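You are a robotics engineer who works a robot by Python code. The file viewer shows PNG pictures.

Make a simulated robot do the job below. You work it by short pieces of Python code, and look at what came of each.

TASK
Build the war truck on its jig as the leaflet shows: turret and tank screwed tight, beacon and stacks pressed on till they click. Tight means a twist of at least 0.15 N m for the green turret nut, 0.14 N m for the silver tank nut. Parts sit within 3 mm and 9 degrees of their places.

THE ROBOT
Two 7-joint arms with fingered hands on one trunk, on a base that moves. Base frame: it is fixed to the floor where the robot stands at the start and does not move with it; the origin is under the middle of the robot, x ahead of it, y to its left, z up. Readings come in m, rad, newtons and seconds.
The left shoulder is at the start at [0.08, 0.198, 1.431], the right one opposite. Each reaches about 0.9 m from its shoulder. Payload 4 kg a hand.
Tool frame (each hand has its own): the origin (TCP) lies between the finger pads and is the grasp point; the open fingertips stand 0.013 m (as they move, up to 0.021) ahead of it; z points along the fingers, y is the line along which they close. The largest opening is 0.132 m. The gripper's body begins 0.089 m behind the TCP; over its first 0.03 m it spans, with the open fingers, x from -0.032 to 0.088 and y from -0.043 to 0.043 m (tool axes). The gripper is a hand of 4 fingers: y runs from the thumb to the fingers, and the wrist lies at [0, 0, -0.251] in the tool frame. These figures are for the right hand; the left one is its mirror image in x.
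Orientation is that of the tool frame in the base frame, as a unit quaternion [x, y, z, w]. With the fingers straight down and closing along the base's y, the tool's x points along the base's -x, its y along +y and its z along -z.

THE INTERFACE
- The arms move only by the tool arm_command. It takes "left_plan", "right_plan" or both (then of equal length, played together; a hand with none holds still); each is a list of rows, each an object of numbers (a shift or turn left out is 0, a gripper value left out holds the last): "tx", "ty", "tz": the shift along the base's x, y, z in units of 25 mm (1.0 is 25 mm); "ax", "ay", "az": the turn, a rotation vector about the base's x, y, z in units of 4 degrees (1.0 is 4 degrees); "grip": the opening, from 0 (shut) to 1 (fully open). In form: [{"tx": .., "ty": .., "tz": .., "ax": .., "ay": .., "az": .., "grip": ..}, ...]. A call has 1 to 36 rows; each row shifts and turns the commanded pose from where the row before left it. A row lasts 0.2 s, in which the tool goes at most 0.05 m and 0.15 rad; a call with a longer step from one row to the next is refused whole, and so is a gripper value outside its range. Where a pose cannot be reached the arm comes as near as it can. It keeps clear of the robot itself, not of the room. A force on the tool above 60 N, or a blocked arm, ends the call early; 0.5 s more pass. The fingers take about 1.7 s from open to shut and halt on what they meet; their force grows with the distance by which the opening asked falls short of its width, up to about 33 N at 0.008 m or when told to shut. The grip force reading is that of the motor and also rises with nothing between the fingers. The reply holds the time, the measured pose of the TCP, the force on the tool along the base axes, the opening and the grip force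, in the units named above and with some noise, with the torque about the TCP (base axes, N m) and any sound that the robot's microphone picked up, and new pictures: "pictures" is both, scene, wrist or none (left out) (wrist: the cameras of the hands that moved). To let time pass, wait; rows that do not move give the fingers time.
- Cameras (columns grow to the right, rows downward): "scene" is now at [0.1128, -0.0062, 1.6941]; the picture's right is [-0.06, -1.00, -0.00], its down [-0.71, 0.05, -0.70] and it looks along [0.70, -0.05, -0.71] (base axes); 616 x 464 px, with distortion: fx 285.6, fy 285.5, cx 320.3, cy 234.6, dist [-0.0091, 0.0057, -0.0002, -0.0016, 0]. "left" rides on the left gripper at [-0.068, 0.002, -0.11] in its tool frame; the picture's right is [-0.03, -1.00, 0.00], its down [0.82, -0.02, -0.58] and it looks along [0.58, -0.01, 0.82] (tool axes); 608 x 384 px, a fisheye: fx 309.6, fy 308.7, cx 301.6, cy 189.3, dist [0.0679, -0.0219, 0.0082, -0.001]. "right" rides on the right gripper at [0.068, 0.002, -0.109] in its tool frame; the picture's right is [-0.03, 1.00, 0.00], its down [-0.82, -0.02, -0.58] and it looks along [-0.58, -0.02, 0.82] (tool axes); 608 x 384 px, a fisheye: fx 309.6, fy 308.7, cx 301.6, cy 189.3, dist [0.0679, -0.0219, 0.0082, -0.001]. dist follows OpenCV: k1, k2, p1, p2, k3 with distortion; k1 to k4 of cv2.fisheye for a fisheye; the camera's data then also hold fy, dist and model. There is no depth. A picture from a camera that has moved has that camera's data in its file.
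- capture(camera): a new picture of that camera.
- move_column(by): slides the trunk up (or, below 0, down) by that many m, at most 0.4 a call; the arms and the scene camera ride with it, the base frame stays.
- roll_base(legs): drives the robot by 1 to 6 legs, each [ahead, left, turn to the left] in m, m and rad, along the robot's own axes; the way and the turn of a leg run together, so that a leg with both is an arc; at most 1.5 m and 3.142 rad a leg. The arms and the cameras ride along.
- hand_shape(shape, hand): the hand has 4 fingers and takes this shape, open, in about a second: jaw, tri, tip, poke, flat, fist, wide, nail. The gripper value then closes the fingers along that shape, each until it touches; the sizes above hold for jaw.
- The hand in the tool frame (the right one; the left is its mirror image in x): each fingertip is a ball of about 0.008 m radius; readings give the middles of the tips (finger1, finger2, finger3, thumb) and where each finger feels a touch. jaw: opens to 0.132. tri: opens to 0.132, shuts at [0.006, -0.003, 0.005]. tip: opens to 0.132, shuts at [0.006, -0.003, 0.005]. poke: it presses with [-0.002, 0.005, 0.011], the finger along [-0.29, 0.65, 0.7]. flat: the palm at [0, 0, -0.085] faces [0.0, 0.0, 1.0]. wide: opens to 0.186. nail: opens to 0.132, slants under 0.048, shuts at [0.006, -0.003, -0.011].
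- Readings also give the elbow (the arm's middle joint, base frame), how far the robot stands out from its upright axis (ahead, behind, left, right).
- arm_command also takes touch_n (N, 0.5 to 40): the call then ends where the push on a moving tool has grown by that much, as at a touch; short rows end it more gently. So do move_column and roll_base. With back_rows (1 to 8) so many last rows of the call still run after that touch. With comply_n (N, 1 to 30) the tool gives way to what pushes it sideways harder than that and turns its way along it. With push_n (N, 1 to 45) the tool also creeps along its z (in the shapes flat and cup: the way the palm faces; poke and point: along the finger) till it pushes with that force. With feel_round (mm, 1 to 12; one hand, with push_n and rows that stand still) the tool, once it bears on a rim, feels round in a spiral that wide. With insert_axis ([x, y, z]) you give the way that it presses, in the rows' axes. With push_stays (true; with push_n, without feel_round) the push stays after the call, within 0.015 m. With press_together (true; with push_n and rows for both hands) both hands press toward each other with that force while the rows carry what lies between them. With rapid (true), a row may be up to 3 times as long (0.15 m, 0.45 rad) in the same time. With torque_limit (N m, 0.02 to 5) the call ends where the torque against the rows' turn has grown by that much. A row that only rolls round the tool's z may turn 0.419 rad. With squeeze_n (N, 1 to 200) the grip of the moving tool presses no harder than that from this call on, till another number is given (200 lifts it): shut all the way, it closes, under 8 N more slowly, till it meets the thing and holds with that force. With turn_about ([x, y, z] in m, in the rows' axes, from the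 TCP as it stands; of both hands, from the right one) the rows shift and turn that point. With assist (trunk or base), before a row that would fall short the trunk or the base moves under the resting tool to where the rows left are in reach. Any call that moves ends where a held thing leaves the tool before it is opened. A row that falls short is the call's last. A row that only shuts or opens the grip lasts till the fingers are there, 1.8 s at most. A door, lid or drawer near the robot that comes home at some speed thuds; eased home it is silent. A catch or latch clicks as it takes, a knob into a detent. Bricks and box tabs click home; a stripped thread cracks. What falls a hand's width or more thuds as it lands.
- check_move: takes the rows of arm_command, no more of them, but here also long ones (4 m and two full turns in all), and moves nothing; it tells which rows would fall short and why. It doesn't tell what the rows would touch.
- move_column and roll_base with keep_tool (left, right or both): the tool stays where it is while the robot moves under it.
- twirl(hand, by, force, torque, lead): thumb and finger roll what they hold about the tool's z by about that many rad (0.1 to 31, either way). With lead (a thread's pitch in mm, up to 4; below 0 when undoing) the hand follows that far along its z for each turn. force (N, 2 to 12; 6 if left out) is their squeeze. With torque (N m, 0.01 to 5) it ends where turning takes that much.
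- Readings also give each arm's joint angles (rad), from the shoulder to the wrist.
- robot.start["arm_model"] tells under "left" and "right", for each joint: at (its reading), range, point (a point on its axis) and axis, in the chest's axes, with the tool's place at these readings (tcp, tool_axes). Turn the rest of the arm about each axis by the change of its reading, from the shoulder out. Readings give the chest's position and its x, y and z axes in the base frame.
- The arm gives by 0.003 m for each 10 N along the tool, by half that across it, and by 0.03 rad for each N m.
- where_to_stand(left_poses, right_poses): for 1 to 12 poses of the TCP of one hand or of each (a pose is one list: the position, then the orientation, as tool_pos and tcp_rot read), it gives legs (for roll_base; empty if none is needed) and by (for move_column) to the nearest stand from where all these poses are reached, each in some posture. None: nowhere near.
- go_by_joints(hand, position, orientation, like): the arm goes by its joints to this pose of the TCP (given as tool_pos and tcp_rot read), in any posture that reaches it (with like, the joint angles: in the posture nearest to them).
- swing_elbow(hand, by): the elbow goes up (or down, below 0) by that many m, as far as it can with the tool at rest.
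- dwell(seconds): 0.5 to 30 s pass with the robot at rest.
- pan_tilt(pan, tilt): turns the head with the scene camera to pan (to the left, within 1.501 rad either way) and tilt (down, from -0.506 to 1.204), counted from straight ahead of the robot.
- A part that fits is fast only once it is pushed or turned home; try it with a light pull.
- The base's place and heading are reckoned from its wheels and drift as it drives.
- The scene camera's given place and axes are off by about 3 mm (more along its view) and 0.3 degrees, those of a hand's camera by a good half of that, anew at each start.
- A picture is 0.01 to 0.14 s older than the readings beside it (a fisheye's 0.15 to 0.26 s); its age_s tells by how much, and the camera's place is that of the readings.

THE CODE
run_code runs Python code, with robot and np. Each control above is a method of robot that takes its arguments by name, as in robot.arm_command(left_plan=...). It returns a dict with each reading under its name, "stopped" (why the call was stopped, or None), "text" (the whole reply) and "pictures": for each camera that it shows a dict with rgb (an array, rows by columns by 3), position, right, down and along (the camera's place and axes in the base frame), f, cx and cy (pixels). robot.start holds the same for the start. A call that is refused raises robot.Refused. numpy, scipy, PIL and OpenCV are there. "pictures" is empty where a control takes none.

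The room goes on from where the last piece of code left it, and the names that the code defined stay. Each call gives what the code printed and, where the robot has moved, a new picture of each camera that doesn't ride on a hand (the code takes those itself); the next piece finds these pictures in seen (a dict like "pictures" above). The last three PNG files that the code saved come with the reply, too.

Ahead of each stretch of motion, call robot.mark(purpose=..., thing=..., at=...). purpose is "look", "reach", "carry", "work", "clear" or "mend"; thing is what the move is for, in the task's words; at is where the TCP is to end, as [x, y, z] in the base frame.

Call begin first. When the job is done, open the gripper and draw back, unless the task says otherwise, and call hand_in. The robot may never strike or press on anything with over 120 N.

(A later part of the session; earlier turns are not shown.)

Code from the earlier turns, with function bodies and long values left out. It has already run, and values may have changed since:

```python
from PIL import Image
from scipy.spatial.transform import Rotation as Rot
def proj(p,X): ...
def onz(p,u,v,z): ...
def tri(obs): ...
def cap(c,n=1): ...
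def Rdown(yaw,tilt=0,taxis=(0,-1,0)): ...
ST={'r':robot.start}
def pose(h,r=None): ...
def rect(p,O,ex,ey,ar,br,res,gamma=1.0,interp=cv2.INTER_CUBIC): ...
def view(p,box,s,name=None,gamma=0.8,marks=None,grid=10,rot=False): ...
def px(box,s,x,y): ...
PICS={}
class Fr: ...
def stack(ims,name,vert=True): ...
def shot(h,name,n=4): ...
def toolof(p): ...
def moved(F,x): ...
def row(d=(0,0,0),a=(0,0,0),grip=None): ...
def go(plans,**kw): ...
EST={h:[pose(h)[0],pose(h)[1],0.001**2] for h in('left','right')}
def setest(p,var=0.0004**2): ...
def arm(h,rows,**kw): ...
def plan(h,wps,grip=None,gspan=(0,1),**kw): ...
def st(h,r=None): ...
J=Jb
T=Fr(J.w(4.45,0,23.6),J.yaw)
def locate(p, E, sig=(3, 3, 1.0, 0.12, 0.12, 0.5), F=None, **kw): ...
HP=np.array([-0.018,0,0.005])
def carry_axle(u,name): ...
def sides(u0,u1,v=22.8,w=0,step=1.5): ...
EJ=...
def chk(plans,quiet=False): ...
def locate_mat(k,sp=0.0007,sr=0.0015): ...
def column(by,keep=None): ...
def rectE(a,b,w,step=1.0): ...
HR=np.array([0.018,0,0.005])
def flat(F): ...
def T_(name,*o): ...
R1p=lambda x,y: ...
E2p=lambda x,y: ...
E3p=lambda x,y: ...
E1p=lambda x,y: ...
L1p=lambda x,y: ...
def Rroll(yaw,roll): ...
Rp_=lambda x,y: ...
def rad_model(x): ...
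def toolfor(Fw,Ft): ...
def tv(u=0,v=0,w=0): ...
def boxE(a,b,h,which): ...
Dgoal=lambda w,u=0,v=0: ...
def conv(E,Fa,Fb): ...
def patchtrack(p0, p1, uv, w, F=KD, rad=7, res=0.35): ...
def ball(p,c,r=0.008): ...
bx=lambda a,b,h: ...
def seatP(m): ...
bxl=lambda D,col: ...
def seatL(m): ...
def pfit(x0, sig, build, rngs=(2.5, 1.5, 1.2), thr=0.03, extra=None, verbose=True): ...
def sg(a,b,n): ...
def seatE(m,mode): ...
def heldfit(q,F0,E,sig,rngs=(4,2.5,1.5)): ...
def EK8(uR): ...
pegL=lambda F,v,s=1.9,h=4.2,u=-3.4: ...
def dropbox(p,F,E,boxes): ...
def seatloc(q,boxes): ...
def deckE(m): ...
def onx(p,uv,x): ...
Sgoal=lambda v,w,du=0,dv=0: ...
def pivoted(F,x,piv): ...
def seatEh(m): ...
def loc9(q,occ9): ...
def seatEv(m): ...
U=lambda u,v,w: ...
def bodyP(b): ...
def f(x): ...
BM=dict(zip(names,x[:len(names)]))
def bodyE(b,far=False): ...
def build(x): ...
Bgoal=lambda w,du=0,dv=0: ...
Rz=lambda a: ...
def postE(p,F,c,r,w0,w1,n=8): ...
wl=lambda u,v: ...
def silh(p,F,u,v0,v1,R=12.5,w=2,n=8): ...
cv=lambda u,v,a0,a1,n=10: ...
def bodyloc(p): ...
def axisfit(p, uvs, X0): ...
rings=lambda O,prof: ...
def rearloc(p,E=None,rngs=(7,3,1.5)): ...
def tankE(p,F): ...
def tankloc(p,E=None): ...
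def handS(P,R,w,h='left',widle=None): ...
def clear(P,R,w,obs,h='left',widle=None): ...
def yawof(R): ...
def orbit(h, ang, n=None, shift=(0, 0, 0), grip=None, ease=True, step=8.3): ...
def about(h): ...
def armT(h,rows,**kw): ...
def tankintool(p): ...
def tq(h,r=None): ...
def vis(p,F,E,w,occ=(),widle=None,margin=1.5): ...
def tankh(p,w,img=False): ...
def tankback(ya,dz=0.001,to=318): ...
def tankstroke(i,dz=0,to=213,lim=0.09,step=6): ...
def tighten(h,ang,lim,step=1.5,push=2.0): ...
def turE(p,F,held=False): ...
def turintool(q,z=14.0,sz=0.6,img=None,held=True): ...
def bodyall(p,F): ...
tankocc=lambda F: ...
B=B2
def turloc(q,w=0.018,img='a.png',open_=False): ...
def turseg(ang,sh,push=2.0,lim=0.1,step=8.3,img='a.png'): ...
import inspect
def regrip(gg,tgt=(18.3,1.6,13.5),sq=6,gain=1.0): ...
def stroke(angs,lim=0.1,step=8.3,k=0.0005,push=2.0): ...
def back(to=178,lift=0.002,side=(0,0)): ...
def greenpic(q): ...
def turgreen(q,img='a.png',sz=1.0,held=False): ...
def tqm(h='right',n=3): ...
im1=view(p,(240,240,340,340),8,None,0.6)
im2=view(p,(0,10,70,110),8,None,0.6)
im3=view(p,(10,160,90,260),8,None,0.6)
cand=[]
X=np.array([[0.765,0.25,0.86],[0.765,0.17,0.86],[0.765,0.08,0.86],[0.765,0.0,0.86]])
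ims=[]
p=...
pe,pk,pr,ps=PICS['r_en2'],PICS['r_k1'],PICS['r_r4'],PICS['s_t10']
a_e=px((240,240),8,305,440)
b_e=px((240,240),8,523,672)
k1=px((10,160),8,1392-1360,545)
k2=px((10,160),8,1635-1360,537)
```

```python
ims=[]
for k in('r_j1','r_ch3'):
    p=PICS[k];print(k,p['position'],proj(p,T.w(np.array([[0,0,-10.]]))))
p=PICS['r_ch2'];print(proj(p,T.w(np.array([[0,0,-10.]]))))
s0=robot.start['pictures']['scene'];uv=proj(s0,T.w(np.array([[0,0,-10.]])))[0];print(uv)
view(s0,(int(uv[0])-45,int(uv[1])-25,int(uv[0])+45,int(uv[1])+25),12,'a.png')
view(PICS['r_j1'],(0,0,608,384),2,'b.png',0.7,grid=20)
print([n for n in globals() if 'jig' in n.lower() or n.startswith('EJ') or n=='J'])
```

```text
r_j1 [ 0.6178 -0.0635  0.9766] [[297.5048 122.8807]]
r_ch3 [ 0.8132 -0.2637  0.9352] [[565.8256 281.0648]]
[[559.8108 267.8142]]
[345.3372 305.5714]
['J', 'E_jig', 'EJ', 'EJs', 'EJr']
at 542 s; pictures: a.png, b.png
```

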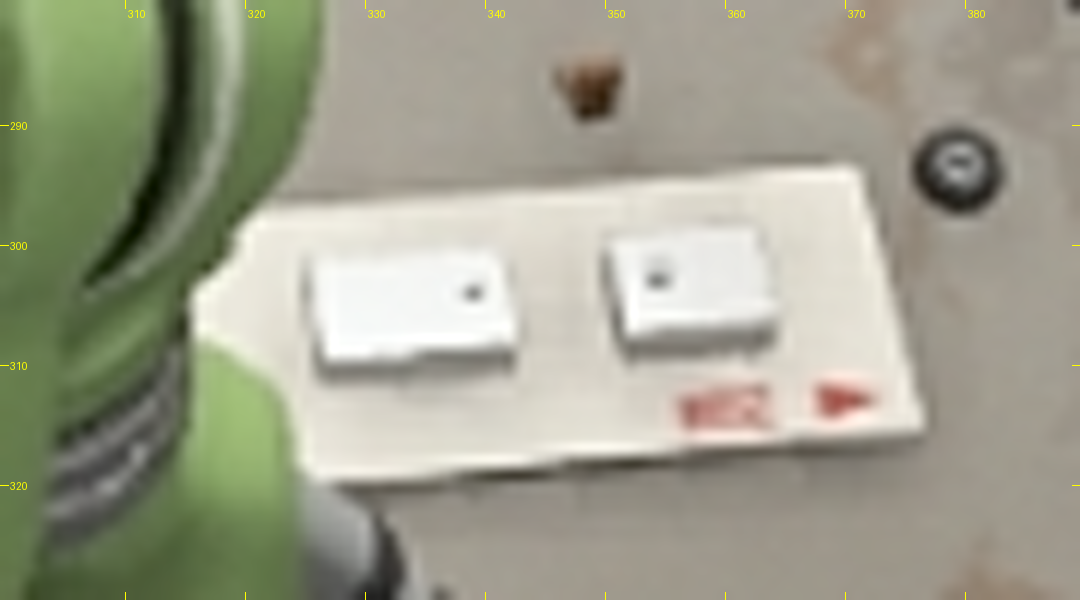

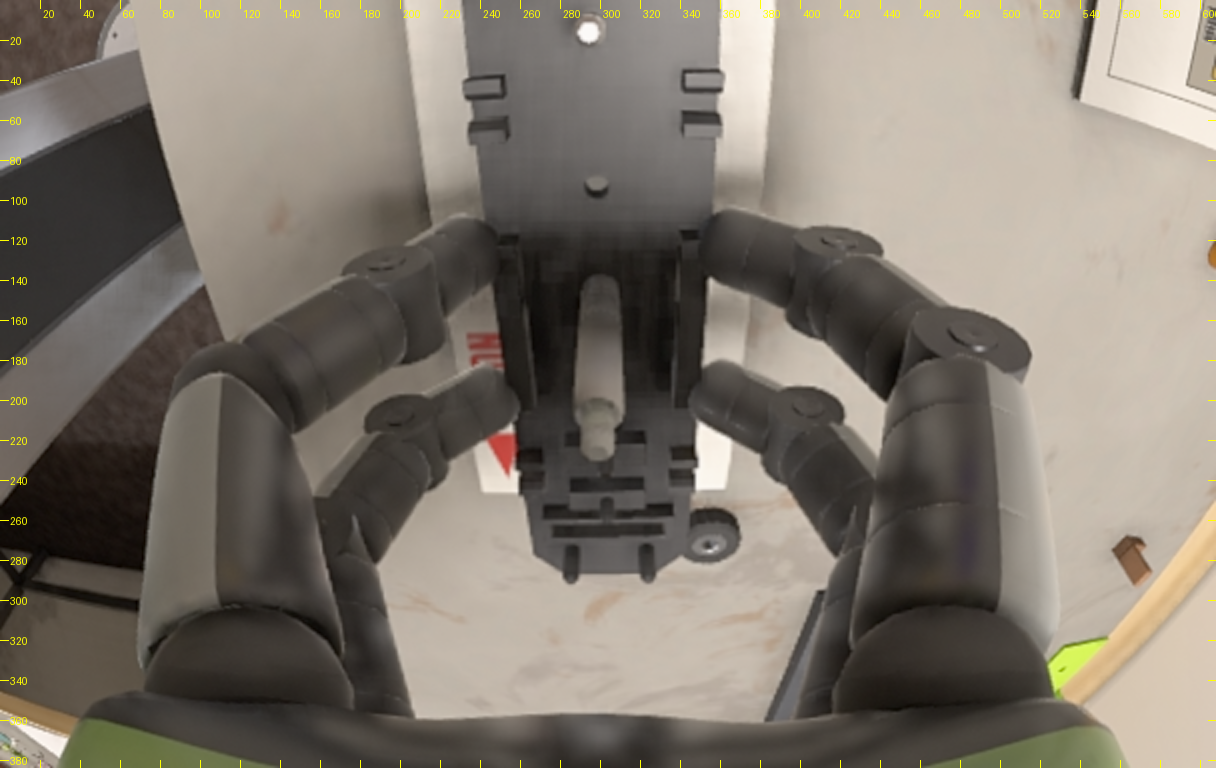

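```python
for (x,y) in [(310,258),(500,248),(517,342),(325,360),(608,238),(755,228),(775,318),(622,335)]:
    u,v=px((int(uv[0])-45,int(uv[1])-25),12,x,y)
    print(T.l(onz(s0,u,v,T.O[2]-0.004)).round(1))
print(T.l(J.w(EJ[:,:3])).round(0)[::6].tolist())
print(BM if not hasattr(BM,'shape') else BM.shape)
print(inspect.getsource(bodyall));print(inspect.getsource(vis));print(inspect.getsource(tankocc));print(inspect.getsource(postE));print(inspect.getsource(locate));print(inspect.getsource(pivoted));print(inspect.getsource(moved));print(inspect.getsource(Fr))
```

```text
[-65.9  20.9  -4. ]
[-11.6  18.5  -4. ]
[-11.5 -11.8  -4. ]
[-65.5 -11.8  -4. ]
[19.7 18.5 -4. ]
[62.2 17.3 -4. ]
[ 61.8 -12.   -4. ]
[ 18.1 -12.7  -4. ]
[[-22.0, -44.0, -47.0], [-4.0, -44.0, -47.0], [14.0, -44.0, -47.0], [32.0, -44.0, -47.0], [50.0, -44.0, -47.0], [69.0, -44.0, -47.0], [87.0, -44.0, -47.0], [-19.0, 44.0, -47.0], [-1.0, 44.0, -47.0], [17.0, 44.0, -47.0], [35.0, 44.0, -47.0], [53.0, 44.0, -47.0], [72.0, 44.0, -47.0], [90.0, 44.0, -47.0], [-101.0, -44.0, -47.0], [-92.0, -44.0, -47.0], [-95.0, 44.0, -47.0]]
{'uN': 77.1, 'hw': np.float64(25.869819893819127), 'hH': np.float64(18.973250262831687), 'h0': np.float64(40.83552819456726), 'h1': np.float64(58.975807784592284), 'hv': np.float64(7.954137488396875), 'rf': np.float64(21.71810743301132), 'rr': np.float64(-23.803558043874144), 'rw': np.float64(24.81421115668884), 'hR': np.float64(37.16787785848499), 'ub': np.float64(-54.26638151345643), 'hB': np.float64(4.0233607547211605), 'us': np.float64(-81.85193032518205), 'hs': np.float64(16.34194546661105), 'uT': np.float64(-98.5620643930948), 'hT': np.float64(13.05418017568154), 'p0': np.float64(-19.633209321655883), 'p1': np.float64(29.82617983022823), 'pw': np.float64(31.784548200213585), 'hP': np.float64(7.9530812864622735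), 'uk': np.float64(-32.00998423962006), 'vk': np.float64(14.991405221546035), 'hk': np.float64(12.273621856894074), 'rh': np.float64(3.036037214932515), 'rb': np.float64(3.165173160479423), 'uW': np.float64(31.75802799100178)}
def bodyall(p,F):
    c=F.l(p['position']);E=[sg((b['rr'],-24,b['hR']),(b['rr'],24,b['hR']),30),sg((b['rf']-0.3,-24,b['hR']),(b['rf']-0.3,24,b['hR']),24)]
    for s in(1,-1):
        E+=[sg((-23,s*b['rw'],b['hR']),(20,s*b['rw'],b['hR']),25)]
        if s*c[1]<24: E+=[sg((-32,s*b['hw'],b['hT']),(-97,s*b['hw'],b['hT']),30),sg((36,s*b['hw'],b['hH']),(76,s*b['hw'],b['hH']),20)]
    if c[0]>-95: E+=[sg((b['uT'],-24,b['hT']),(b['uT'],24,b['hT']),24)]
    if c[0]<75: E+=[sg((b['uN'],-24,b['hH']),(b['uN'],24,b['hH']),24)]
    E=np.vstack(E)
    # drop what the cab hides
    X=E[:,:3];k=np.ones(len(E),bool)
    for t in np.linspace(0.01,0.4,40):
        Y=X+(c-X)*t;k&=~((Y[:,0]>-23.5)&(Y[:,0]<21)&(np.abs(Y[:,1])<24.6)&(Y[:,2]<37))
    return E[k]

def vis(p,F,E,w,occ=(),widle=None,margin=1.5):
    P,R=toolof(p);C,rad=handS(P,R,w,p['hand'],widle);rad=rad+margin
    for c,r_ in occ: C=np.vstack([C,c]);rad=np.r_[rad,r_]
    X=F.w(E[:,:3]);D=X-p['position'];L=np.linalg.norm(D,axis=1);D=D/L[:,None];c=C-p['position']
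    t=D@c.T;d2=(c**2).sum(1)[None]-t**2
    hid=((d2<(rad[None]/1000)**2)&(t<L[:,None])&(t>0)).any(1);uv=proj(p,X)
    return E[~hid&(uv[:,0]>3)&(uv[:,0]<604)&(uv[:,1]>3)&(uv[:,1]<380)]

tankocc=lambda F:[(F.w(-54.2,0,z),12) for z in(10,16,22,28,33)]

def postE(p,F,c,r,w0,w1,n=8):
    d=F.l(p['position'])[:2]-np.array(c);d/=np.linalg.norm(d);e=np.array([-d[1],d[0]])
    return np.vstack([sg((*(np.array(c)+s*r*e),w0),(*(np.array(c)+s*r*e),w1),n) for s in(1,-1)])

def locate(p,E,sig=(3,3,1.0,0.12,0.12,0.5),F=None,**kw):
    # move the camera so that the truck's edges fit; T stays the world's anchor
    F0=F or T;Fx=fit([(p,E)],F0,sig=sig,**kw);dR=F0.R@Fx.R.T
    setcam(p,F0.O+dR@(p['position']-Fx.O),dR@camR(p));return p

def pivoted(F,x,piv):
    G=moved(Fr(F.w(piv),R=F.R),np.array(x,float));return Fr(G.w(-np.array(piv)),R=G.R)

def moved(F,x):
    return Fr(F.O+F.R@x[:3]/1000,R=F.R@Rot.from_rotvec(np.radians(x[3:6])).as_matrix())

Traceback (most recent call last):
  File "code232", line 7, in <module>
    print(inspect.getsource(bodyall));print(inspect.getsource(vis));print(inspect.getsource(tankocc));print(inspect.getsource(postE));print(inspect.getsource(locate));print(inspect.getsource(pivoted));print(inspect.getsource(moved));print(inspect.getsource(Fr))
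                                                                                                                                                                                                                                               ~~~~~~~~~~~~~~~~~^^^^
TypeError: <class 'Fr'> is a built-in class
at 542 s; pictures: none, as the robot has not moved
```

```python
# leaflet plane from two stored views
pa,pb=PICS['l_ax3'],PICS['l_b1b']
ims=[]
for k in('l_ax2','LB'):
    p=PICS[k];th=np.radians(25)
    a=rect(p,np.array([0.752,0.2,0.815]),np.array([0,-1.,0]),np.array([np.sin(th),0,np.cos(th)]),np.array([-0.17,0.22]),np.array([0,0.13]),0.00022,0.9)
    ims.append(Image.fromarray(a))
stack(ims,'a.png')
```

```text
at 542 s; pictures: a.png
```

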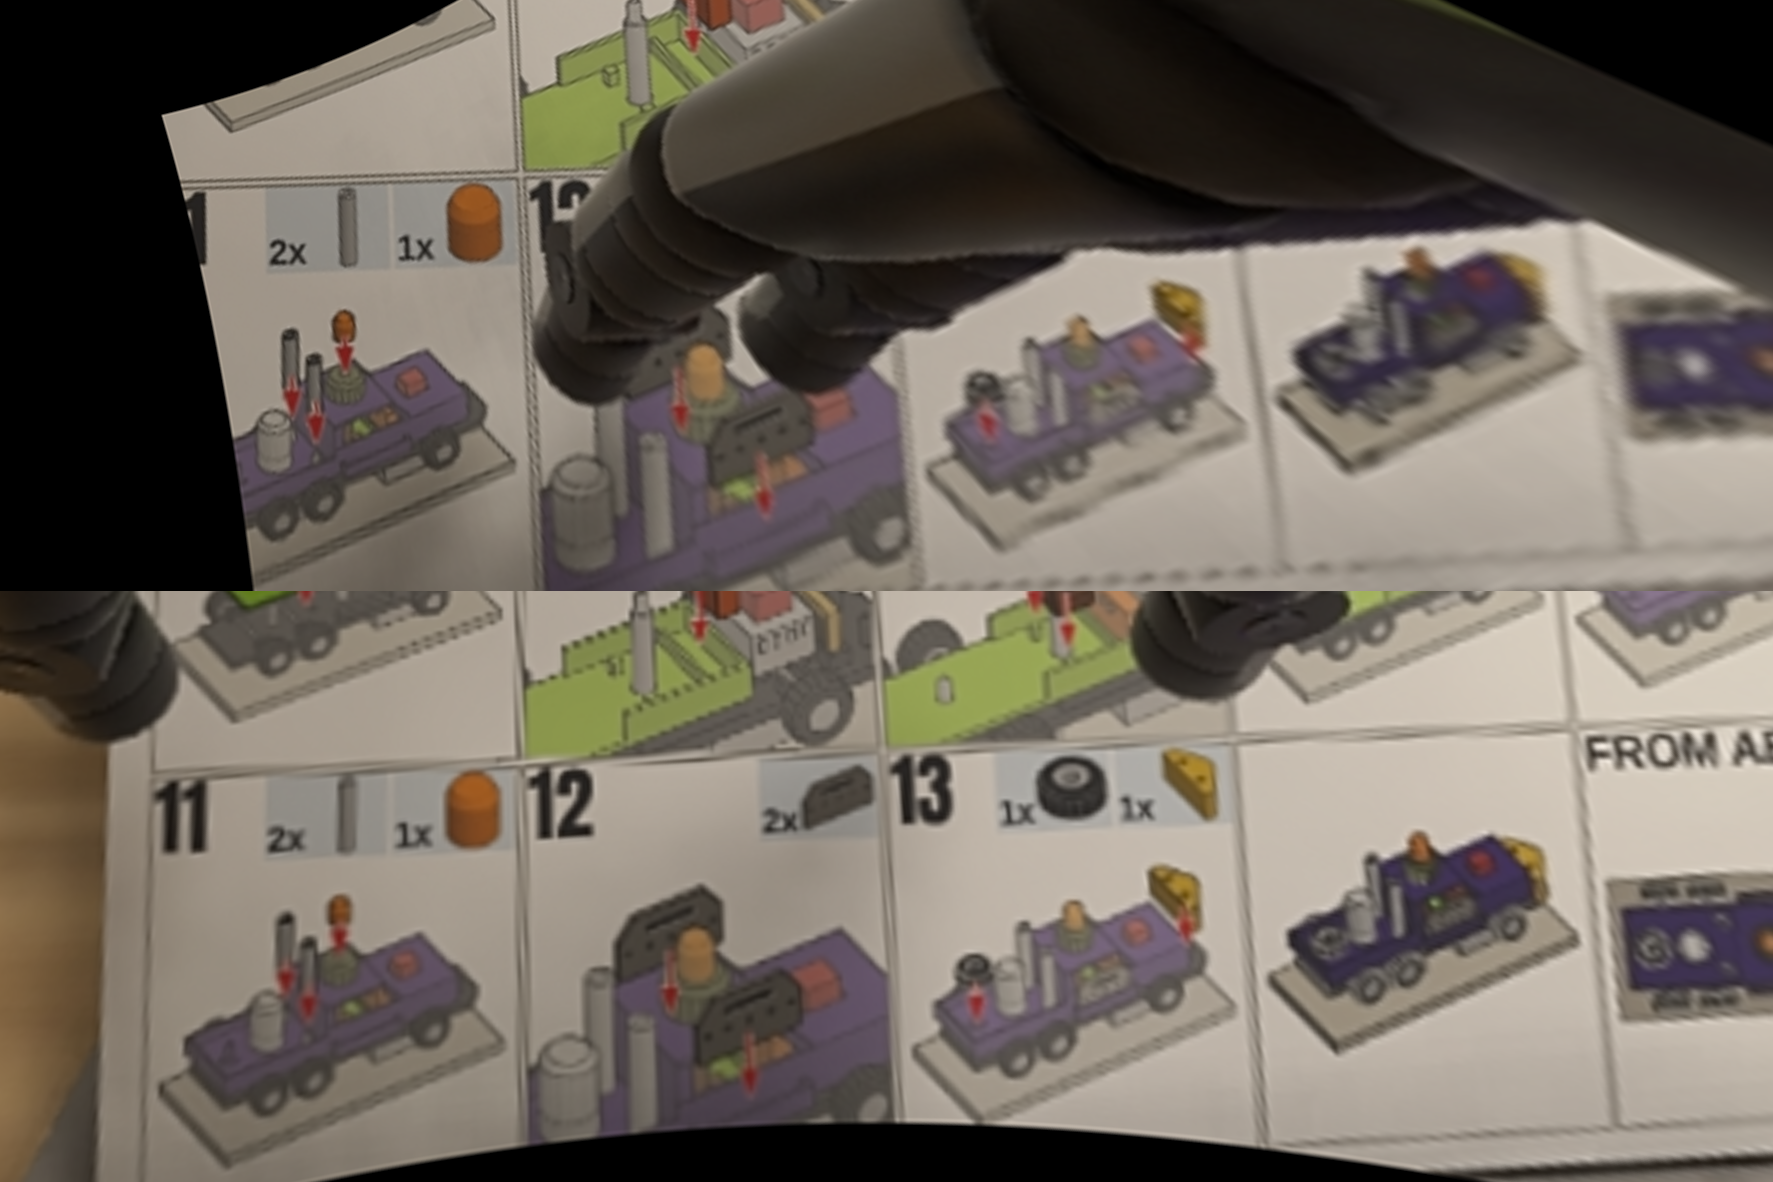

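```python
def obsB(F,stacks=(),beacon=False):
    o={'cab':(F,(-24.8,-25.3,0),(22,25.3,37.2)),'tur':(F,'cw',(0,0.5),12.6,(37,48.5)),'tur2':(F,'cw',(0,0.5),9.7,(37,49.7)),'tpeg':(F,'cw',(0,0.5),3.1,(37,55.3)),
       'tank':(F,'cw',(-54.2,0),10.8,(0,36.5)),'tank2':(F,'cw',(-54.2,0),8.5,(0,38.5)),'bed':(F,(-98.6,-25.9,0),(-24,25.9,13)),'hood':(F,(20,-25.9,0),(77,25.9,19))}
    for s in stacks: o['stack%+d'%s]=(F,'cw',(-32,15*s),5,(4,47.3))
    if beacon: o['beacon']=(F,'cw',(0,0.5),8,(49,70))
    return o
def Rlean(yaw,lean): return Rdown(yaw)@Rot.from_euler('y',lean,degrees=True).as_matrix()
print(Rlean(-90,20).round(2))
HPR=np.array([0.018,0.001,0.005])
for s,others in((-1,()),(1,(-1,))):
  for yaw,lean in[(-90,0),(-90,20),(-90,26),(-90,30),(-80,20),(-100,20),(-80,26),(-100,26),(-110,15),(-70,15)]:
    for wb in(43,):
        R=Rlean(yaw,lean);P=B.w(-32,15*s,wb)-R@HPR
        c=clear(P,R,0.010,obsB(B,others),'right',widle=0.0);c2=clear(P,R,0.014,obsB(B,others),'right')
        print(s,yaw,lean,wb,{k:v for k,v in c.items() if v<4},'open',{k:v for k,v in c2.items() if v<4})
```

```text
[[-0.    1.   -0.  ]
 [ 0.94  0.    0.34]
 [ 0.34  0.   -0.94]]
-1 -90 0 43 {'cab': -2.6, 'tur': -8.4, 'tur2': -8.7, 'tpeg': -8.1} open {'cab': -2.5, 'tur': -8.4, 'tur2': -8.7, 'tpeg': -7.3}
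-1 -90 20 43 {'cab': -8.7, 'tur': -9.8, 'tur2': -9.8, 'tpeg': -6.9} open {'cab': -8.7, 'tur': -9.6, 'tur2': -9.1, 'tpeg': -6.5}
-1 -90 26 43 {'cab': -9.1, 'tur': -10.0, 'tur2': -9.7, 'tpeg': -7.0} open {'cab': -9.0, 'tur': -9.6, 'tur2': -9.1, 'tpeg': -5.1}
-1 -90 30 43 {'cab': -9.3, 'tur': -10.0, 'tur2': -9.8, 'tpeg': -6.2} open {'cab': -9.3, 'tur': -9.6, 'tur2': -9.0, 'tpeg': -3.8}
-1 -80 20 43 {'cab': -8.7, 'tur': -9.8, 'tur2': -9.3, 'tpeg': -8.4, 'tank': 3.6} open {'cab': -8.7, 'tur': -9.1, 'tur2': -8.6, 'tpeg': -3.5, 'tank': 3.1}
-1 -100 20 43 {'cab': -8.7, 'tur': -9.8, 'tur2': -8.8, 'tpeg': -2.2} open {'cab': -8.7, 'tur': -9.7, 'tur2': -9.1, 'tpeg': -4.2}
-1 -80 26 43 {'cab': -9.1, 'tur': -9.8, 'tur2': -9.3, 'tpeg': -6.4, 'tank': 3.6} open {'cab': -8.9, 'tur': -9.1, 'tur2': -6.9, 'tpeg': -1.6, 'tank': 3.1}
-1 -100 26 43 {'cab': -9.1, 'tur': -10.0, 'tur2': -9.0, 'tpeg': -2.4} open {'cab': -9.0, 'tur': -9.6, 'tur2': -9.1, 'tpeg': -4.1}
-1 -110 15 43 {'cab': -8.2, 'tur': -6.6, 'tur2': -3.9, 'tpeg': 2.5} open {'cab': -8.2, 'tur': -8.2, 'tur2': -5.3, 'tpeg': 1.3}
-1 -70 15 43 {'cab': -8.2, 'tur': -9.1, 'tur2': -8.7, 'tpeg': -5.7, 'tank': 2.1, 'tank2': 3.0} open {'cab': -8.2, 'tur': -7.5, 'tur2': -5.6, 'tpeg': 0.2, 'tank': 1.4, 'tank2': 2.1}
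1 -90 0 43 {'cab': -2.6, 'tur': -8.4, 'tur2': -8.7, 'tpeg': -7.7, 'stack-1': 0.6} open {'cab': -2.6, 'tur': -8.4, 'tur2': -8.7, 'tpeg': -6.8, 'stack-1': -1.0}
1 -90 20 43 {'cab': -8.7, 'tur': -9.8, 'tur2': -9.5, 'tpeg': -7.6, 'stack-1': 0.7} open {'cab': -8.7, 'tur': -9.3, 'tur2': -8.9, 'tpeg': -5.0, 'stack-1': -0.9}
1 -90 26 43 {'cab': -9.1, 'tur': -9.8, 'tur2': -9.5, 'tpeg': -6.4, 'stack-1': 0.8} open {'cab': -9.1, 'tur': -9.3, 'tur2': -8.2, 'tpeg': -3.2, 'stack-1': -0.9}
1 -90 30 43 {'cab': -9.3, 'tur': -9.8, 'tur2': -9.6, 'tpeg': -5.4, 'stack-1': 0.9} open {'cab': -9.3, 'tur': -9.0, 'tur2': -6.7, 'tpeg': -2.0, 'stack-1': -0.8}
1 -80 20 43 {'cab': -8.7, 'tur': -9.8, 'tur2': -9.3, 'tpeg': -3.2, 'stack-1': 2.2} open {'cab': -8.7, 'tur': -9.6, 'tur2': -9.1, 'tpeg': -4.5, 'stack-1': 0.5}
1 -100 20 43 {'cab': -8.7, 'tur': -9.3, 'tur2': -9.1, 'tpeg': -6.0, 'tank': 3.1, 'stack-1': 0.2} open {'cab': -8.7, 'tur': -8.5, 'tur2': -6.3, 'tpeg': -1.0, 'tank': 2.8, 'tank2': 3.8, 'stack-1': -1.4}
1 -80 26 43 {'cab': -9.1, 'tur': -9.8, 'tur2': -9.3, 'tpeg': -3.6, 'stack-1': 2.4} open {'cab': -9.1, 'tur': -9.6, 'tur2': -9.1, 'tpeg': -3.9, 'stack-1': 0.8}
1 -100 26 43 {'cab': -9.1, 'tur': -9.3, 'tur2': -9.1, 'tpeg': -4.1, 'tank': 3.1, 'stack-1': 0.0} open {'cab': -9.1, 'tur': -6.8, 'tur2': -4.6, 'tpeg': 0.9, 'tank': 2.8, 'tank2': 3.8, 'stack-1': -1.7}
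1 -110 15 43 {'cab': -8.2, 'tur': -8.7, 'tur2': -8.4, 'tpeg': -3.1, 'tank': 1.4, 'tank2': 2.1, 'stack-1': 1.2} open {'cab': -8.2, 'tur': -5.6, 'tur2': -2.9, 'tpeg': 2.8, 'tank': 0.8, 'tank2': 1.4, 'stack-1': -0.1}
1 -70 15 43 {'cab': -8.2, 'tur': -7.9, 'tur2': -5.0, 'tpeg': 1.6, 'stack-1': 3.7} open {'cab': -8.2, 'tur': -9.0, 'tur2': -6.2, 'tpeg': 0.4, 'stack-1': 2.4}
at 542 s; pictures: none, as the robot has not moved
```

```python
for s,others in((-1,()),(1,(-1,))):
  for yaw,lean in[(-90,-20),(-90,-26),(-90,-30),(-90,-35),(-85,-30),(-95,-30),(-80,-30),(-100,-30),(90,0),(90,-10),(90,10)]:
    for wb in(43.5,):
        R=Rlean(yaw,lean);P=B.w(-32,15*s,wb)-R@HPR
        c=clear(P,R,0.010,obsB(B,others),'right',widle=0.0);c2=clear(P,R,0.014,obsB(B,others),'right')
        print(s,yaw,lean,wb,{k:v for k,v in c.items() if v<4},'open',{k:v for k,v in c2.items() if v<4})
```

```text
-1 -90 -20 43.5 {'cab': 1.6, 'tur': -1.0, 'tur2': -2.2, 'tpeg': -3.8} open {'cab': 1.6, 'tur': -1.0, 'tur2': -2.2, 'tpeg': -7.8}
-1 -90 -26 43.5 {'cab': 1.6, 'tur': 2.5, 'tur2': 1.3, 'tpeg': -1.5} open {'cab': 1.6, 'tur': 2.5, 'tur2': 1.3, 'tpeg': -4.3}
-1 -90 -30 43.5 {'cab': 1.6, 'tur2': 3.5, 'tpeg': 0.0} open {'cab': 1.6, 'tur2': 3.5, 'tpeg': -2.1}
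-1 -90 -35 43.5 {'cab': 1.6, 'tpeg': 2.3} open {'cab': 1.6, 'tpeg': 0.6}
-1 -85 -30 43.5 {'cab': 1.4, 'tur2': 3.5, 'tpeg': -1.4} open {'cab': 2.2, 'tur2': 3.5, 'tpeg': -2.1}
-1 -95 -30 43.5 {'cab': 0.8, 'tur2': 3.6, 'tpeg': 1.9} open {'cab': 0.7, 'tur2': 3.5, 'tpeg': -2.0}
-1 -80 -30 43.5 {'cab': 0.6, 'tur2': 3.5, 'tpeg': -2.0, 'tank': 3.9} open {'cab': 1.4, 'tur2': 3.6, 'tpeg': -1.7, 'tank': 3.4, 'tank2': 3.9}
-1 -100 -30 43.5 {'cab': 0.1, 'tpeg': 3.8} open {'cab': -0.1, 'tur2': 3.5, 'tpeg': -0.8}
-1 90 0 43.5 {'cab': 1.6, 'tank': 0.5, 'tank2': 0.5} open {'cab': 1.6, 'tank': 0.0, 'tank2': -0.4}
-1 90 -10 43.5 {'cab': 1.6} open {'cab': 1.6}
-1 90 10 43.5 {'cab': 1.6, 'tank': -4.0, 'tank2': -2.2} open {'cab': 1.6, 'tank': -5.2, 'tank2': -3.1}
1 -90 -20 43.5 {'cab': 1.5, 'tur': -1.1, 'tur2': -2.3, 'tpeg': -5.8, 'stack-1': 0.9} open {'cab': 1.5, 'tur': -1.1, 'tur2': -2.3, 'tpeg': -7.9, 'stack-1': -0.8}
1 -90 -26 43.5 {'cab': 1.5, 'tur': 2.4, 'tur2': 1.2, 'tpeg': -3.6, 'stack-1': 0.9} open {'cab': 1.5, 'tur': 2.4, 'tur2': 1.2, 'tpeg': -4.4, 'stack-1': -0.7}
1 -90 -30 43.5 {'cab': 1.5, 'tur2': 3.4, 'tpeg': -1.7, 'stack-1': 1.0} open {'cab': 1.5, 'tur2': 3.4, 'tpeg': -2.2, 'stack-1': -0.7}
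1 -90 -35 43.5 {'cab': 1.5, 'tpeg': 1.0, 'stack-1': 1.0} open {'cab': 1.5, 'tpeg': 0.5, 'stack-1': -0.6}
1 -85 -30 43.5 {'cab': 0.6, 'tur2': 3.4, 'tpeg': -0.2, 'stack-1': 0.4} open {'cab': 0.5, 'tur2': 3.4, 'tpeg': -2.2, 'stack-1': -1.3}
1 -95 -30 43.5 {'cab': 1.0, 'tur2': 3.5, 'tpeg': -2.1, 'stack-1': 1.8} open {'cab': 1.4, 'tur2': 3.4, 'tpeg': -2.0, 'stack-1': 0.0}
1 -80 -30 43.5 {'cab': -0.2, 'tur2': 3.5, 'tpeg': 1.7, 'stack-1': 0.0} open {'cab': -0.4, 'tur2': 3.4, 'tpeg': -2.0, 'stack-1': -1.6}
1 -100 -30 43.5 {'cab': 0.3, 'tur2': 3.5, 'tpeg': -2.1, 'tank': 3.4, 'stack-1': 2.5} open {'cab': 0.7, 'tur2': 3.5, 'tpeg': -0.5, 'tank': 3.1, 'tank2': 3.8, 'stack-1': 0.9}
1 90 0 43.5 {'cab': 1.5, 'tank': 1.0, 'tank2': 1.2, 'stack-1': -0.4} open {'cab': 1.5, 'tank': -0.1, 'tank2': -0.5, 'stack-1': -1.6}
1 90 -10 43.5 {'cab': 1.5, 'stack-1': -0.4} open {'cab': 1.5, 'stack-1': -1.6}
1 90 10 43.5 {'cab': 1.5, 'tank': -3.2, 'tank2': -1.6, 'stack-1': -0.4} open {'cab': 1.5, 'tank': -5.2, 'tank2': -3.2, 'stack-1': -1.6}
at 542 s; pictures: none, as the robot has not moved
```

```python
SA=np.array([0.6828,-0.5326,0.8639]);SB=np.array([0.7224,-0.5312,0.8639])
P,R=pose('right');EST['right']=[P,R,0.001**2]
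Rp=Rdown(2);Pp=SB+[0,0,0.004]-Rp@HPR
wps=[(P+[0,0,0.032],R),(np.array([0.69,-0.28,0.95]),Rdown(-50)),(Pp+[0,0.01,0.04],Rp),(Pp,Rp)]
rows=plan('right',wps,grip=0.022/0.132,gspan=(0.3,0.8),slow_start=2,slow_end=2)
print(len(rows),chk({'right':rows}),Pp)
print([round(x.get('grip',-1),3) for x in rows])
```

```text
48 every row is in reach [ 0.7404 -0.5316  0.8729]
[-1, -1, -1, -1, -1, -1, -1, -1, -1, -1, -1, -1, -1, -1, 0.167, 0.167, 0.167, 0.167, 0.167, 0.167, 0.167, 0.167, 0.167, 0.167, 0.167, 0.167, 0.167, 0.167, 0.167, 0.167, 0.167, 0.167, 0.167, 0.167, 0.167, 0.167, 0.167, 0.167, 0.167, 0.167, 0.167, 0.167, 0.167, 0.167, 0.167, 0.167, 0.167, 0.167]
at 542 s; pictures: scene
```

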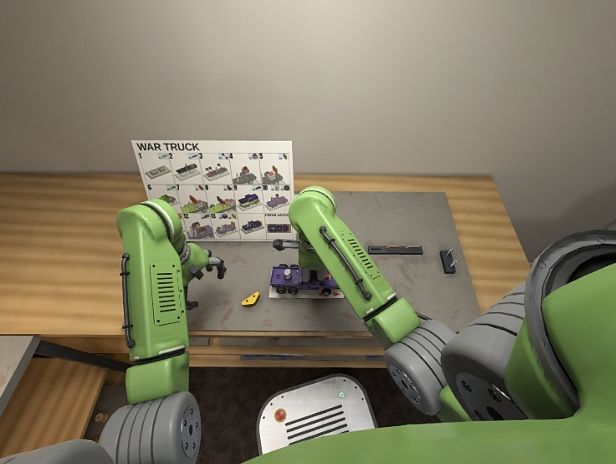

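```python
robot.mark(purpose='clear',thing='green turret nut',at=[float(x) for x in P+[0,0,0.032]])
G=0.034/0.132
r=armT('right',[row(a=(0,0,2)),row(a=(0,0,2),grip=G),row(grip=G)])
print(tq('right'),r['right_gripper_width'],r.get('right_touch'))
P,R=pose('right')
wps=[(P+[0,0,0.034],R),(np.array([0.69,-0.28,0.95]),Rdown(-50)),(Pp+[0,0.008,0.04],Rp),(Pp,Rp)]
rows=plan('right',wps,grip=0.022/0.132,gspan=(0.4,0.8),slow_start=0.03,slow_end=0.04,blend=0.015)
print(len(rows))
if not r.get('right_touch') and r['right_gripper_width']>0.03:
    robot.mark(purpose='reach',thing='stack',at=[float(x) for x in Pp])
    r=go({'right':rows+[row()]*2});st('right')
    q=shot('right','r_sk1',6);view(q,(200,40,410,260),4.5,'a.png',0.7,marks=[(np.array([SA,SB]),(255,0,0))])
    s=cap('scene',8);PICS['s_11']=s;view(s,(250,200,400,320),8,'b.png')
```

```text
(-0.012, array([-0.1,  0.4, -0.3])) 0.0271 [[0.0144, 0.0224, 0.0139], None, None, None]
16
at 543 s; pictures: scene
```

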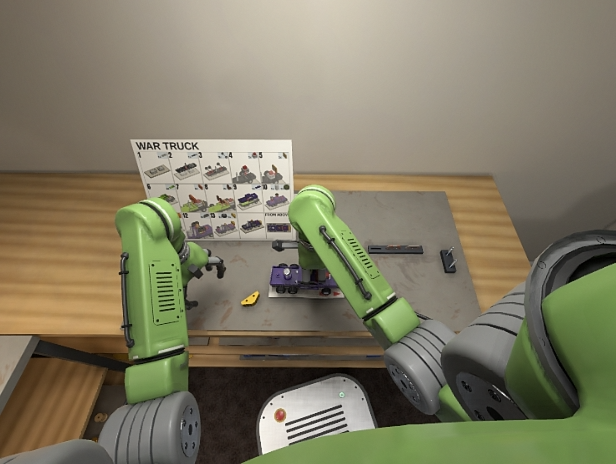

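```python
print(ST['r']['right_fingertips'])
for x in rows:
    x.setdefault('grip',G)
r=go({'right':rows[:4]}) if False else None
robot.mark(purpose='reach',thing='stack',at=[float(x) for x in Pp])
r=go({'right':rows+[row()]*2});st('right')
q=shot('right','r_sk1',6);view(q,(200,40,410,260),4.5,'a.png',0.7,marks=[(np.array([SA,SB]),(255,0,0))])
s=cap('scene',8);PICS['s_11']=s;view(s,(250,200,400,320),8,'b.png')
```

```text
[[0.0177, 0.0231, 0.0045], [-0.0184, 0.0122, 0.0017], [-0.0181, -0.0116, 0.002], [0.018, -0.023, 0.0055]]
t 547.4 right [ 0.7415 -0.5319  0.8706] est [ 0.7413 -0.5318  0.871 ] yaw 2.2 F [-0.2, 0.0, 0.0] M [0.02, 0.02, 0.0] w 0.022 gf 0.1 ['stops so far: 1'] []
at 547 s; pictures: scene, a.png, b.png
```

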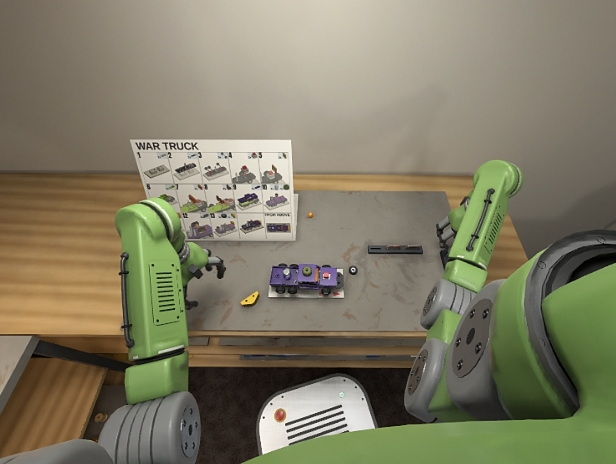

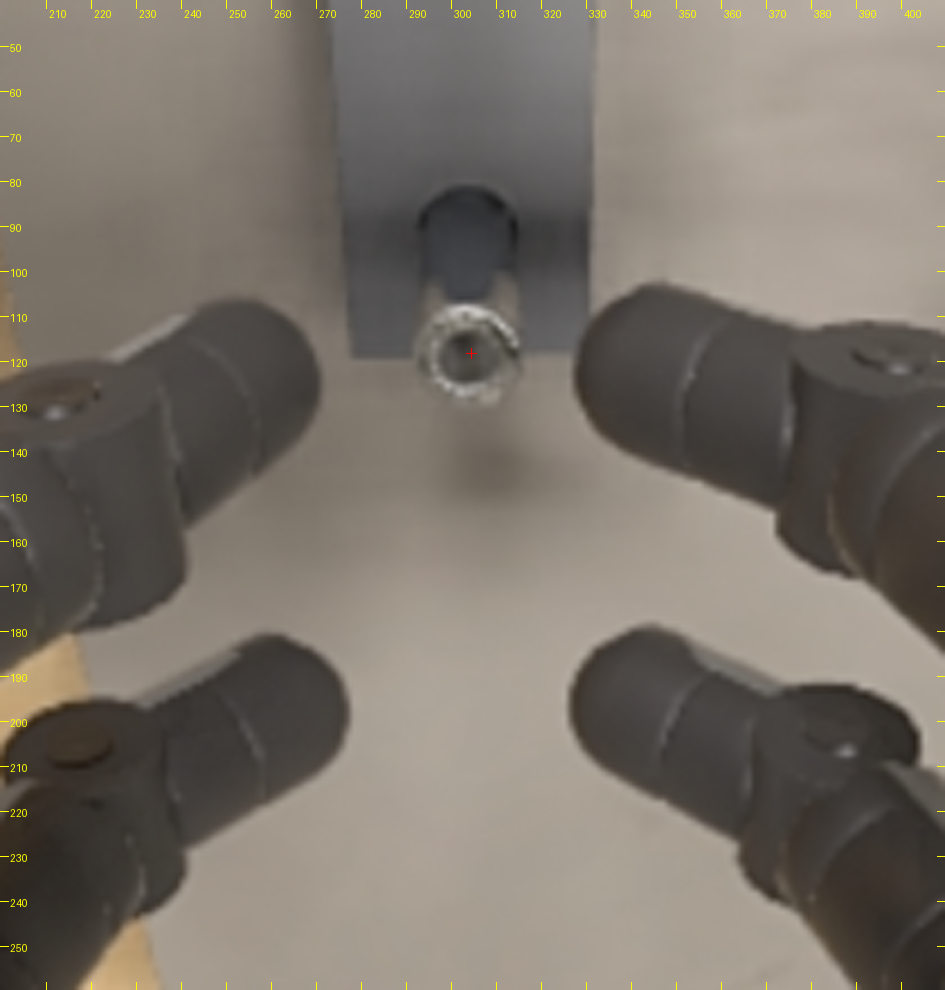

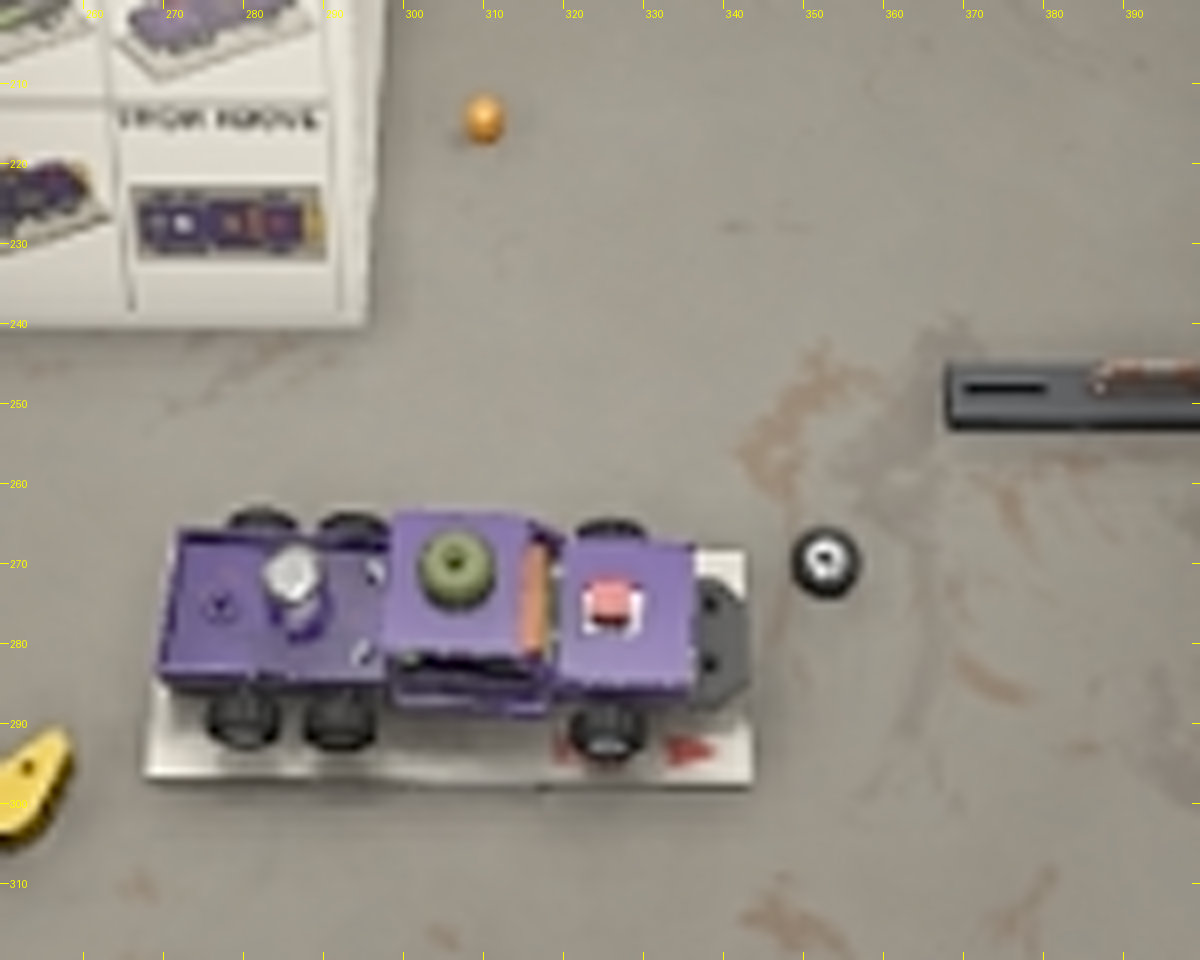

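```python
q=PICS['r_sk1'];view(q,(265,0,340,135),8,'a.png',0.7)
P,R=toolof(q);print(P,pose('right')[0])
X,res=tri([(pe,*b_e),(pk,*k2),(q,303.3,118)]);print(X,res)
for z in(0.863,0.864,0.865):
    X=onz(q,303.3,118,z);print(z,X,R.T@(X-P)*1000)
print(onz(q,303.3,90.5,0.8237),onz(q,277.5,119,0.8237),onz(q,331,117.7,0.8237))
print(onz(pe,*px((240,240),8,705,395),0.8237),onz(pe,*px((240,240),8,112,47),0.8237),onz(pk,*px((10,160),8,1442-1360,238),0.8237),onz(pk,*px((10,160),8,1865-1360,182),0.8237))
```

```text
[ 0.7415 -0.5337  0.8718] [ 0.7415 -0.5319  0.8706]
[ 0.7223 -0.5314  0.8641] [0.0003 0.0001 0.0003]
0.863 [ 0.7228 -0.5316  0.863 ] [18.6863  2.7683  8.7456]
0.864 [ 0.7223 -0.5316  0.864 ] [19.0981  2.7765  7.7436]
0.865 [ 0.7219 -0.5317  0.865 ] [19.5099  2.7847  6.7417]
[ 0.7235 -0.5315  0.8237] [ 0.7398 -0.5453  0.8237] [ 0.7387 -0.5163  0.8237]
[ 0.742  -0.5188  0.8237] [ 0.6721 -0.5492  0.8237] [ 0.6632 -0.5216  0.8237] [ 0.7328 -0.5195  0.8237]
at 547 s; pictures: a.png
```

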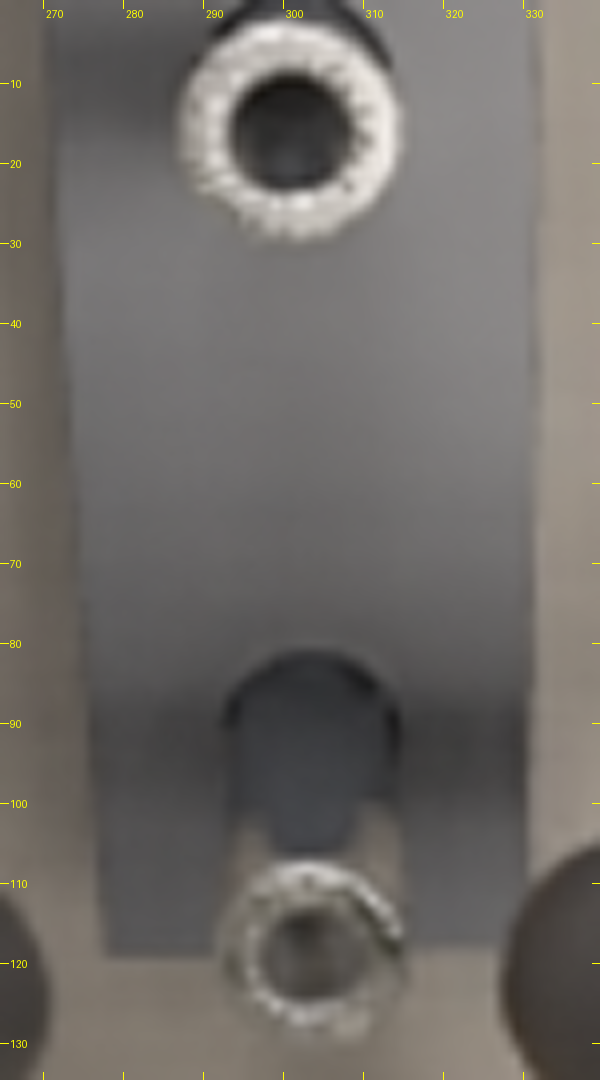

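```python
print(HR,HP, onz(q,301,16,0.864))
setest(q)
d=R@np.array([19.1-17.9,2.8-1.4,7.7-0.5])/1000
robot.mark(purpose='reach',thing='stack',at=[float(x) for x in P+d])
r=arm('right',[row([d[0]*.5,d[1]*.5,d[2]*.3],grip=0.018/0.132),row([d[0]*.5,d[1]*.5,d[2]*.4]),row([0,0,d[2]*.3]),row(),row()])
q=shot('right','r_sk2',6);view(q,(265,0,340,155),7,'a.png',0.7);print(toolof(q)[0],tq('right'))
```

```text
[0.018 0.    0.005] [-0.018  0.     0.005] [ 0.6826 -0.5329  0.864 ]
[ 0.7392 -0.5311  0.8651] (-0.02, array([ 0.  ,  0.  , -0.14]))
at 549 s; pictures: scene, a.png
```

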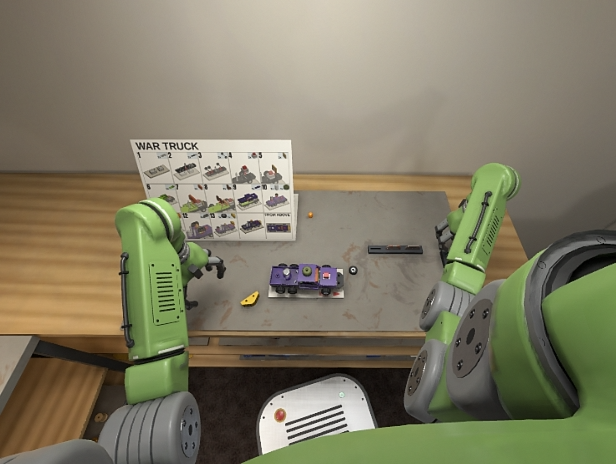

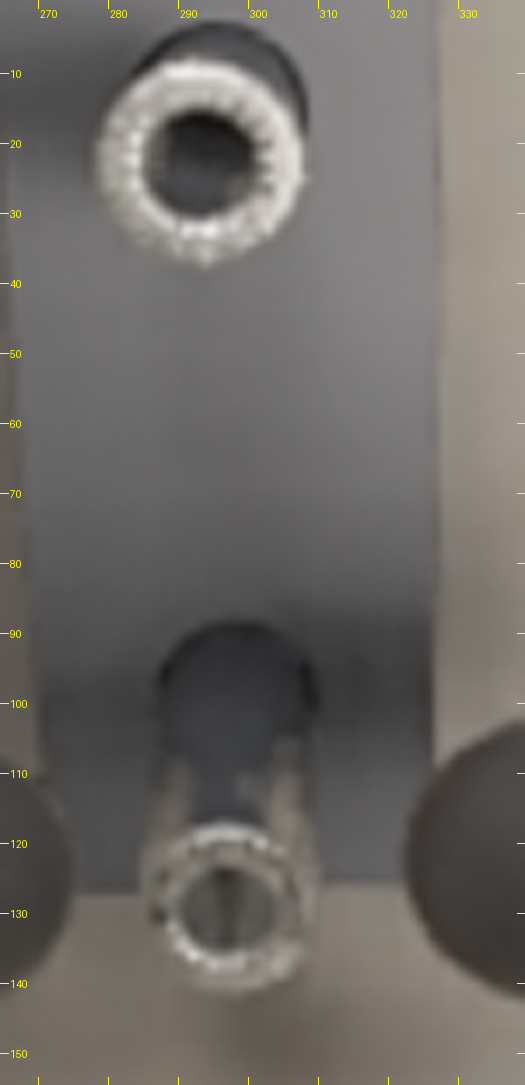

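```python
def stackin(q,uvB,uvA,sp=39.72):
    P,R=toolof(q)
    from scipy.optimize import brentq
    z=brentq(lambda z:np.linalg.norm(onz(q,*uvB,z)-onz(q,*uvA,z))*1000-sp,0.84,0.89)
    X=onz(q,*uvB,z);return z,R.T@(X-P)*1000
print(stackin(PICS['r_sk1'],(303.3,118),(301,16)),stackin(q,(297.0,129.3),(293.1,22.6)))
print(proj(q,toolof(q)[0]+np.array([[0.018,0.017,0.005],[0.018,-0.017,0.005],[0.018,0,0.005]])@toolof(q)[1].T))
```

```text
(0.8642241045903959, array([19.1904,  2.7783,  7.5191])) (0.8648120512864276, array([17.5456,  0.3083,  0.2723]))
[[339.2695 122.5713]
 [253.8062 124.8137]
 [296.3666 123.3626]]
at 549 s; pictures: none, as the robot has not moved
```

```python
P,R=toolof(q);d=R@np.array([-0.0002,-0.0007,0.0])
r=arm('right',[row(d),row(grip=0.0),row(),row()],squeeze_n=7)
print(tq('right'),r['right_gripper_width'],r['right_grip_force'],r.get('right_touch'),r['right_fingertips'])
q=shot('right','r_sk3',6);view(q,(265,0,340,155),7,'a.png',0.7)
```

```text
(-0.016, array([-0.02,  0.22,  0.18])) 0.004 7.6 [[0.0172, 0.0044, 0.005], None, None, [0.0172, -0.007, 0.0045]] [[0.0176, 0.0108, 0.0047], [-0.0189, 0.0073, 0.0042], [-0.0182, -0.005, 0.0054], [0.0187, -0.0111, 0.0045]]
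at 550 s; pictures: scene, a.png
```

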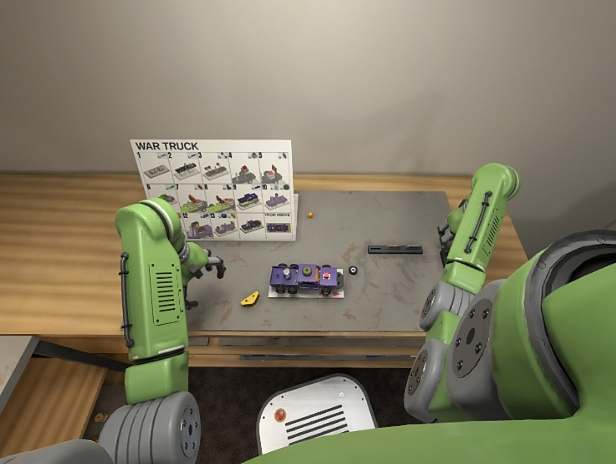

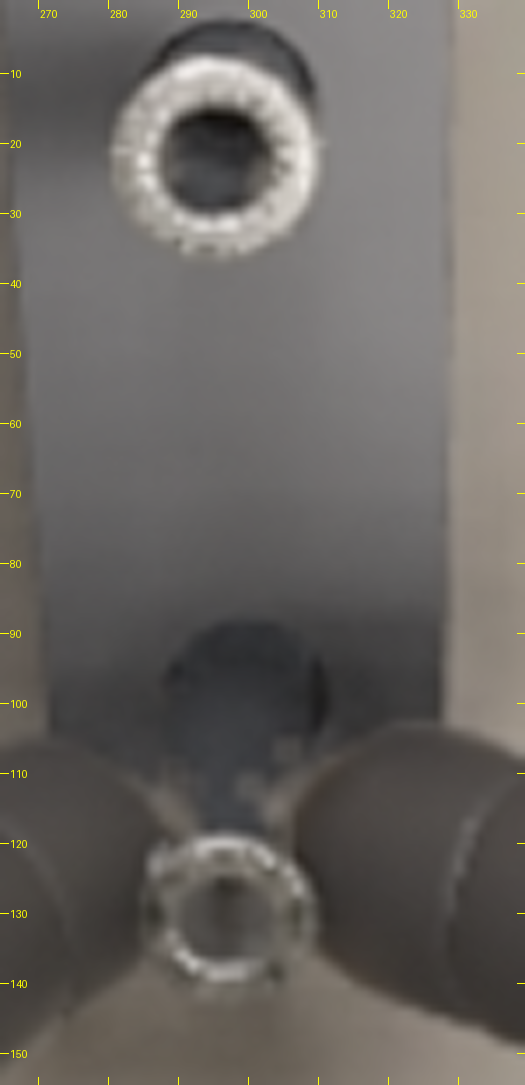

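```python
setest(q);P,R=toolof(q)
Rq=Rdown(1);SBOT=np.array([0.0176,0.0003,0.0445])
Pt=B.w(-32,-15,42)-Rq@SBOT
robot.mark(purpose='carry',thing='stack',at=[float(x) for x in Pt])
wps=[(P+[0,0,0.03],R),(np.array([0.71,-0.33,0.95]),Rq),(np.array([0.655,-0.13,0.968]),Rq),(Pt+[0,0,0.022],Rq),(Pt,Rq)]
rows=plan('right',wps,slow_start=0.05,slow_end=0.04,blend=0.015)
print(len(rows),Pt,[round(x['tz']*25,1) for x in rows])
r=go({'right':rows+[row()]*2});st('right')
q=shot('right','r_sk4',6);view(q,(200,0,410,200),5,'a.png',0.6,marks=[(B.w(np.array([[-32,-15,12.3],[-32,15,12.3]])),(255,0,0))])
```

```text
17 [ 0.6191 -0.0916  0.9398] [2.6, 13.2, 18.9, 10.0, 10.0, 10.0, 10.0, 9.5, 4.2, 3.3, 3.3, 3.3, 3.3, -0.5, -8.4, -15.0, -2.6]
t 555.1 right [ 0.6187 -0.0916  0.9386] est [ 0.6188 -0.0916  0.9388] yaw 1.1 F [-0.2, -0.3, 1.0] M [-0.01, -0.03, -0.02] w 0.0037 gf 2.3 ['stops so far: 1'] [('right_touch', [[0.0172, 0.0039, 0.0047], None, None, [0.017, -0.0044, 0.0052]])]
at 555 s; pictures: scene, a.png
```

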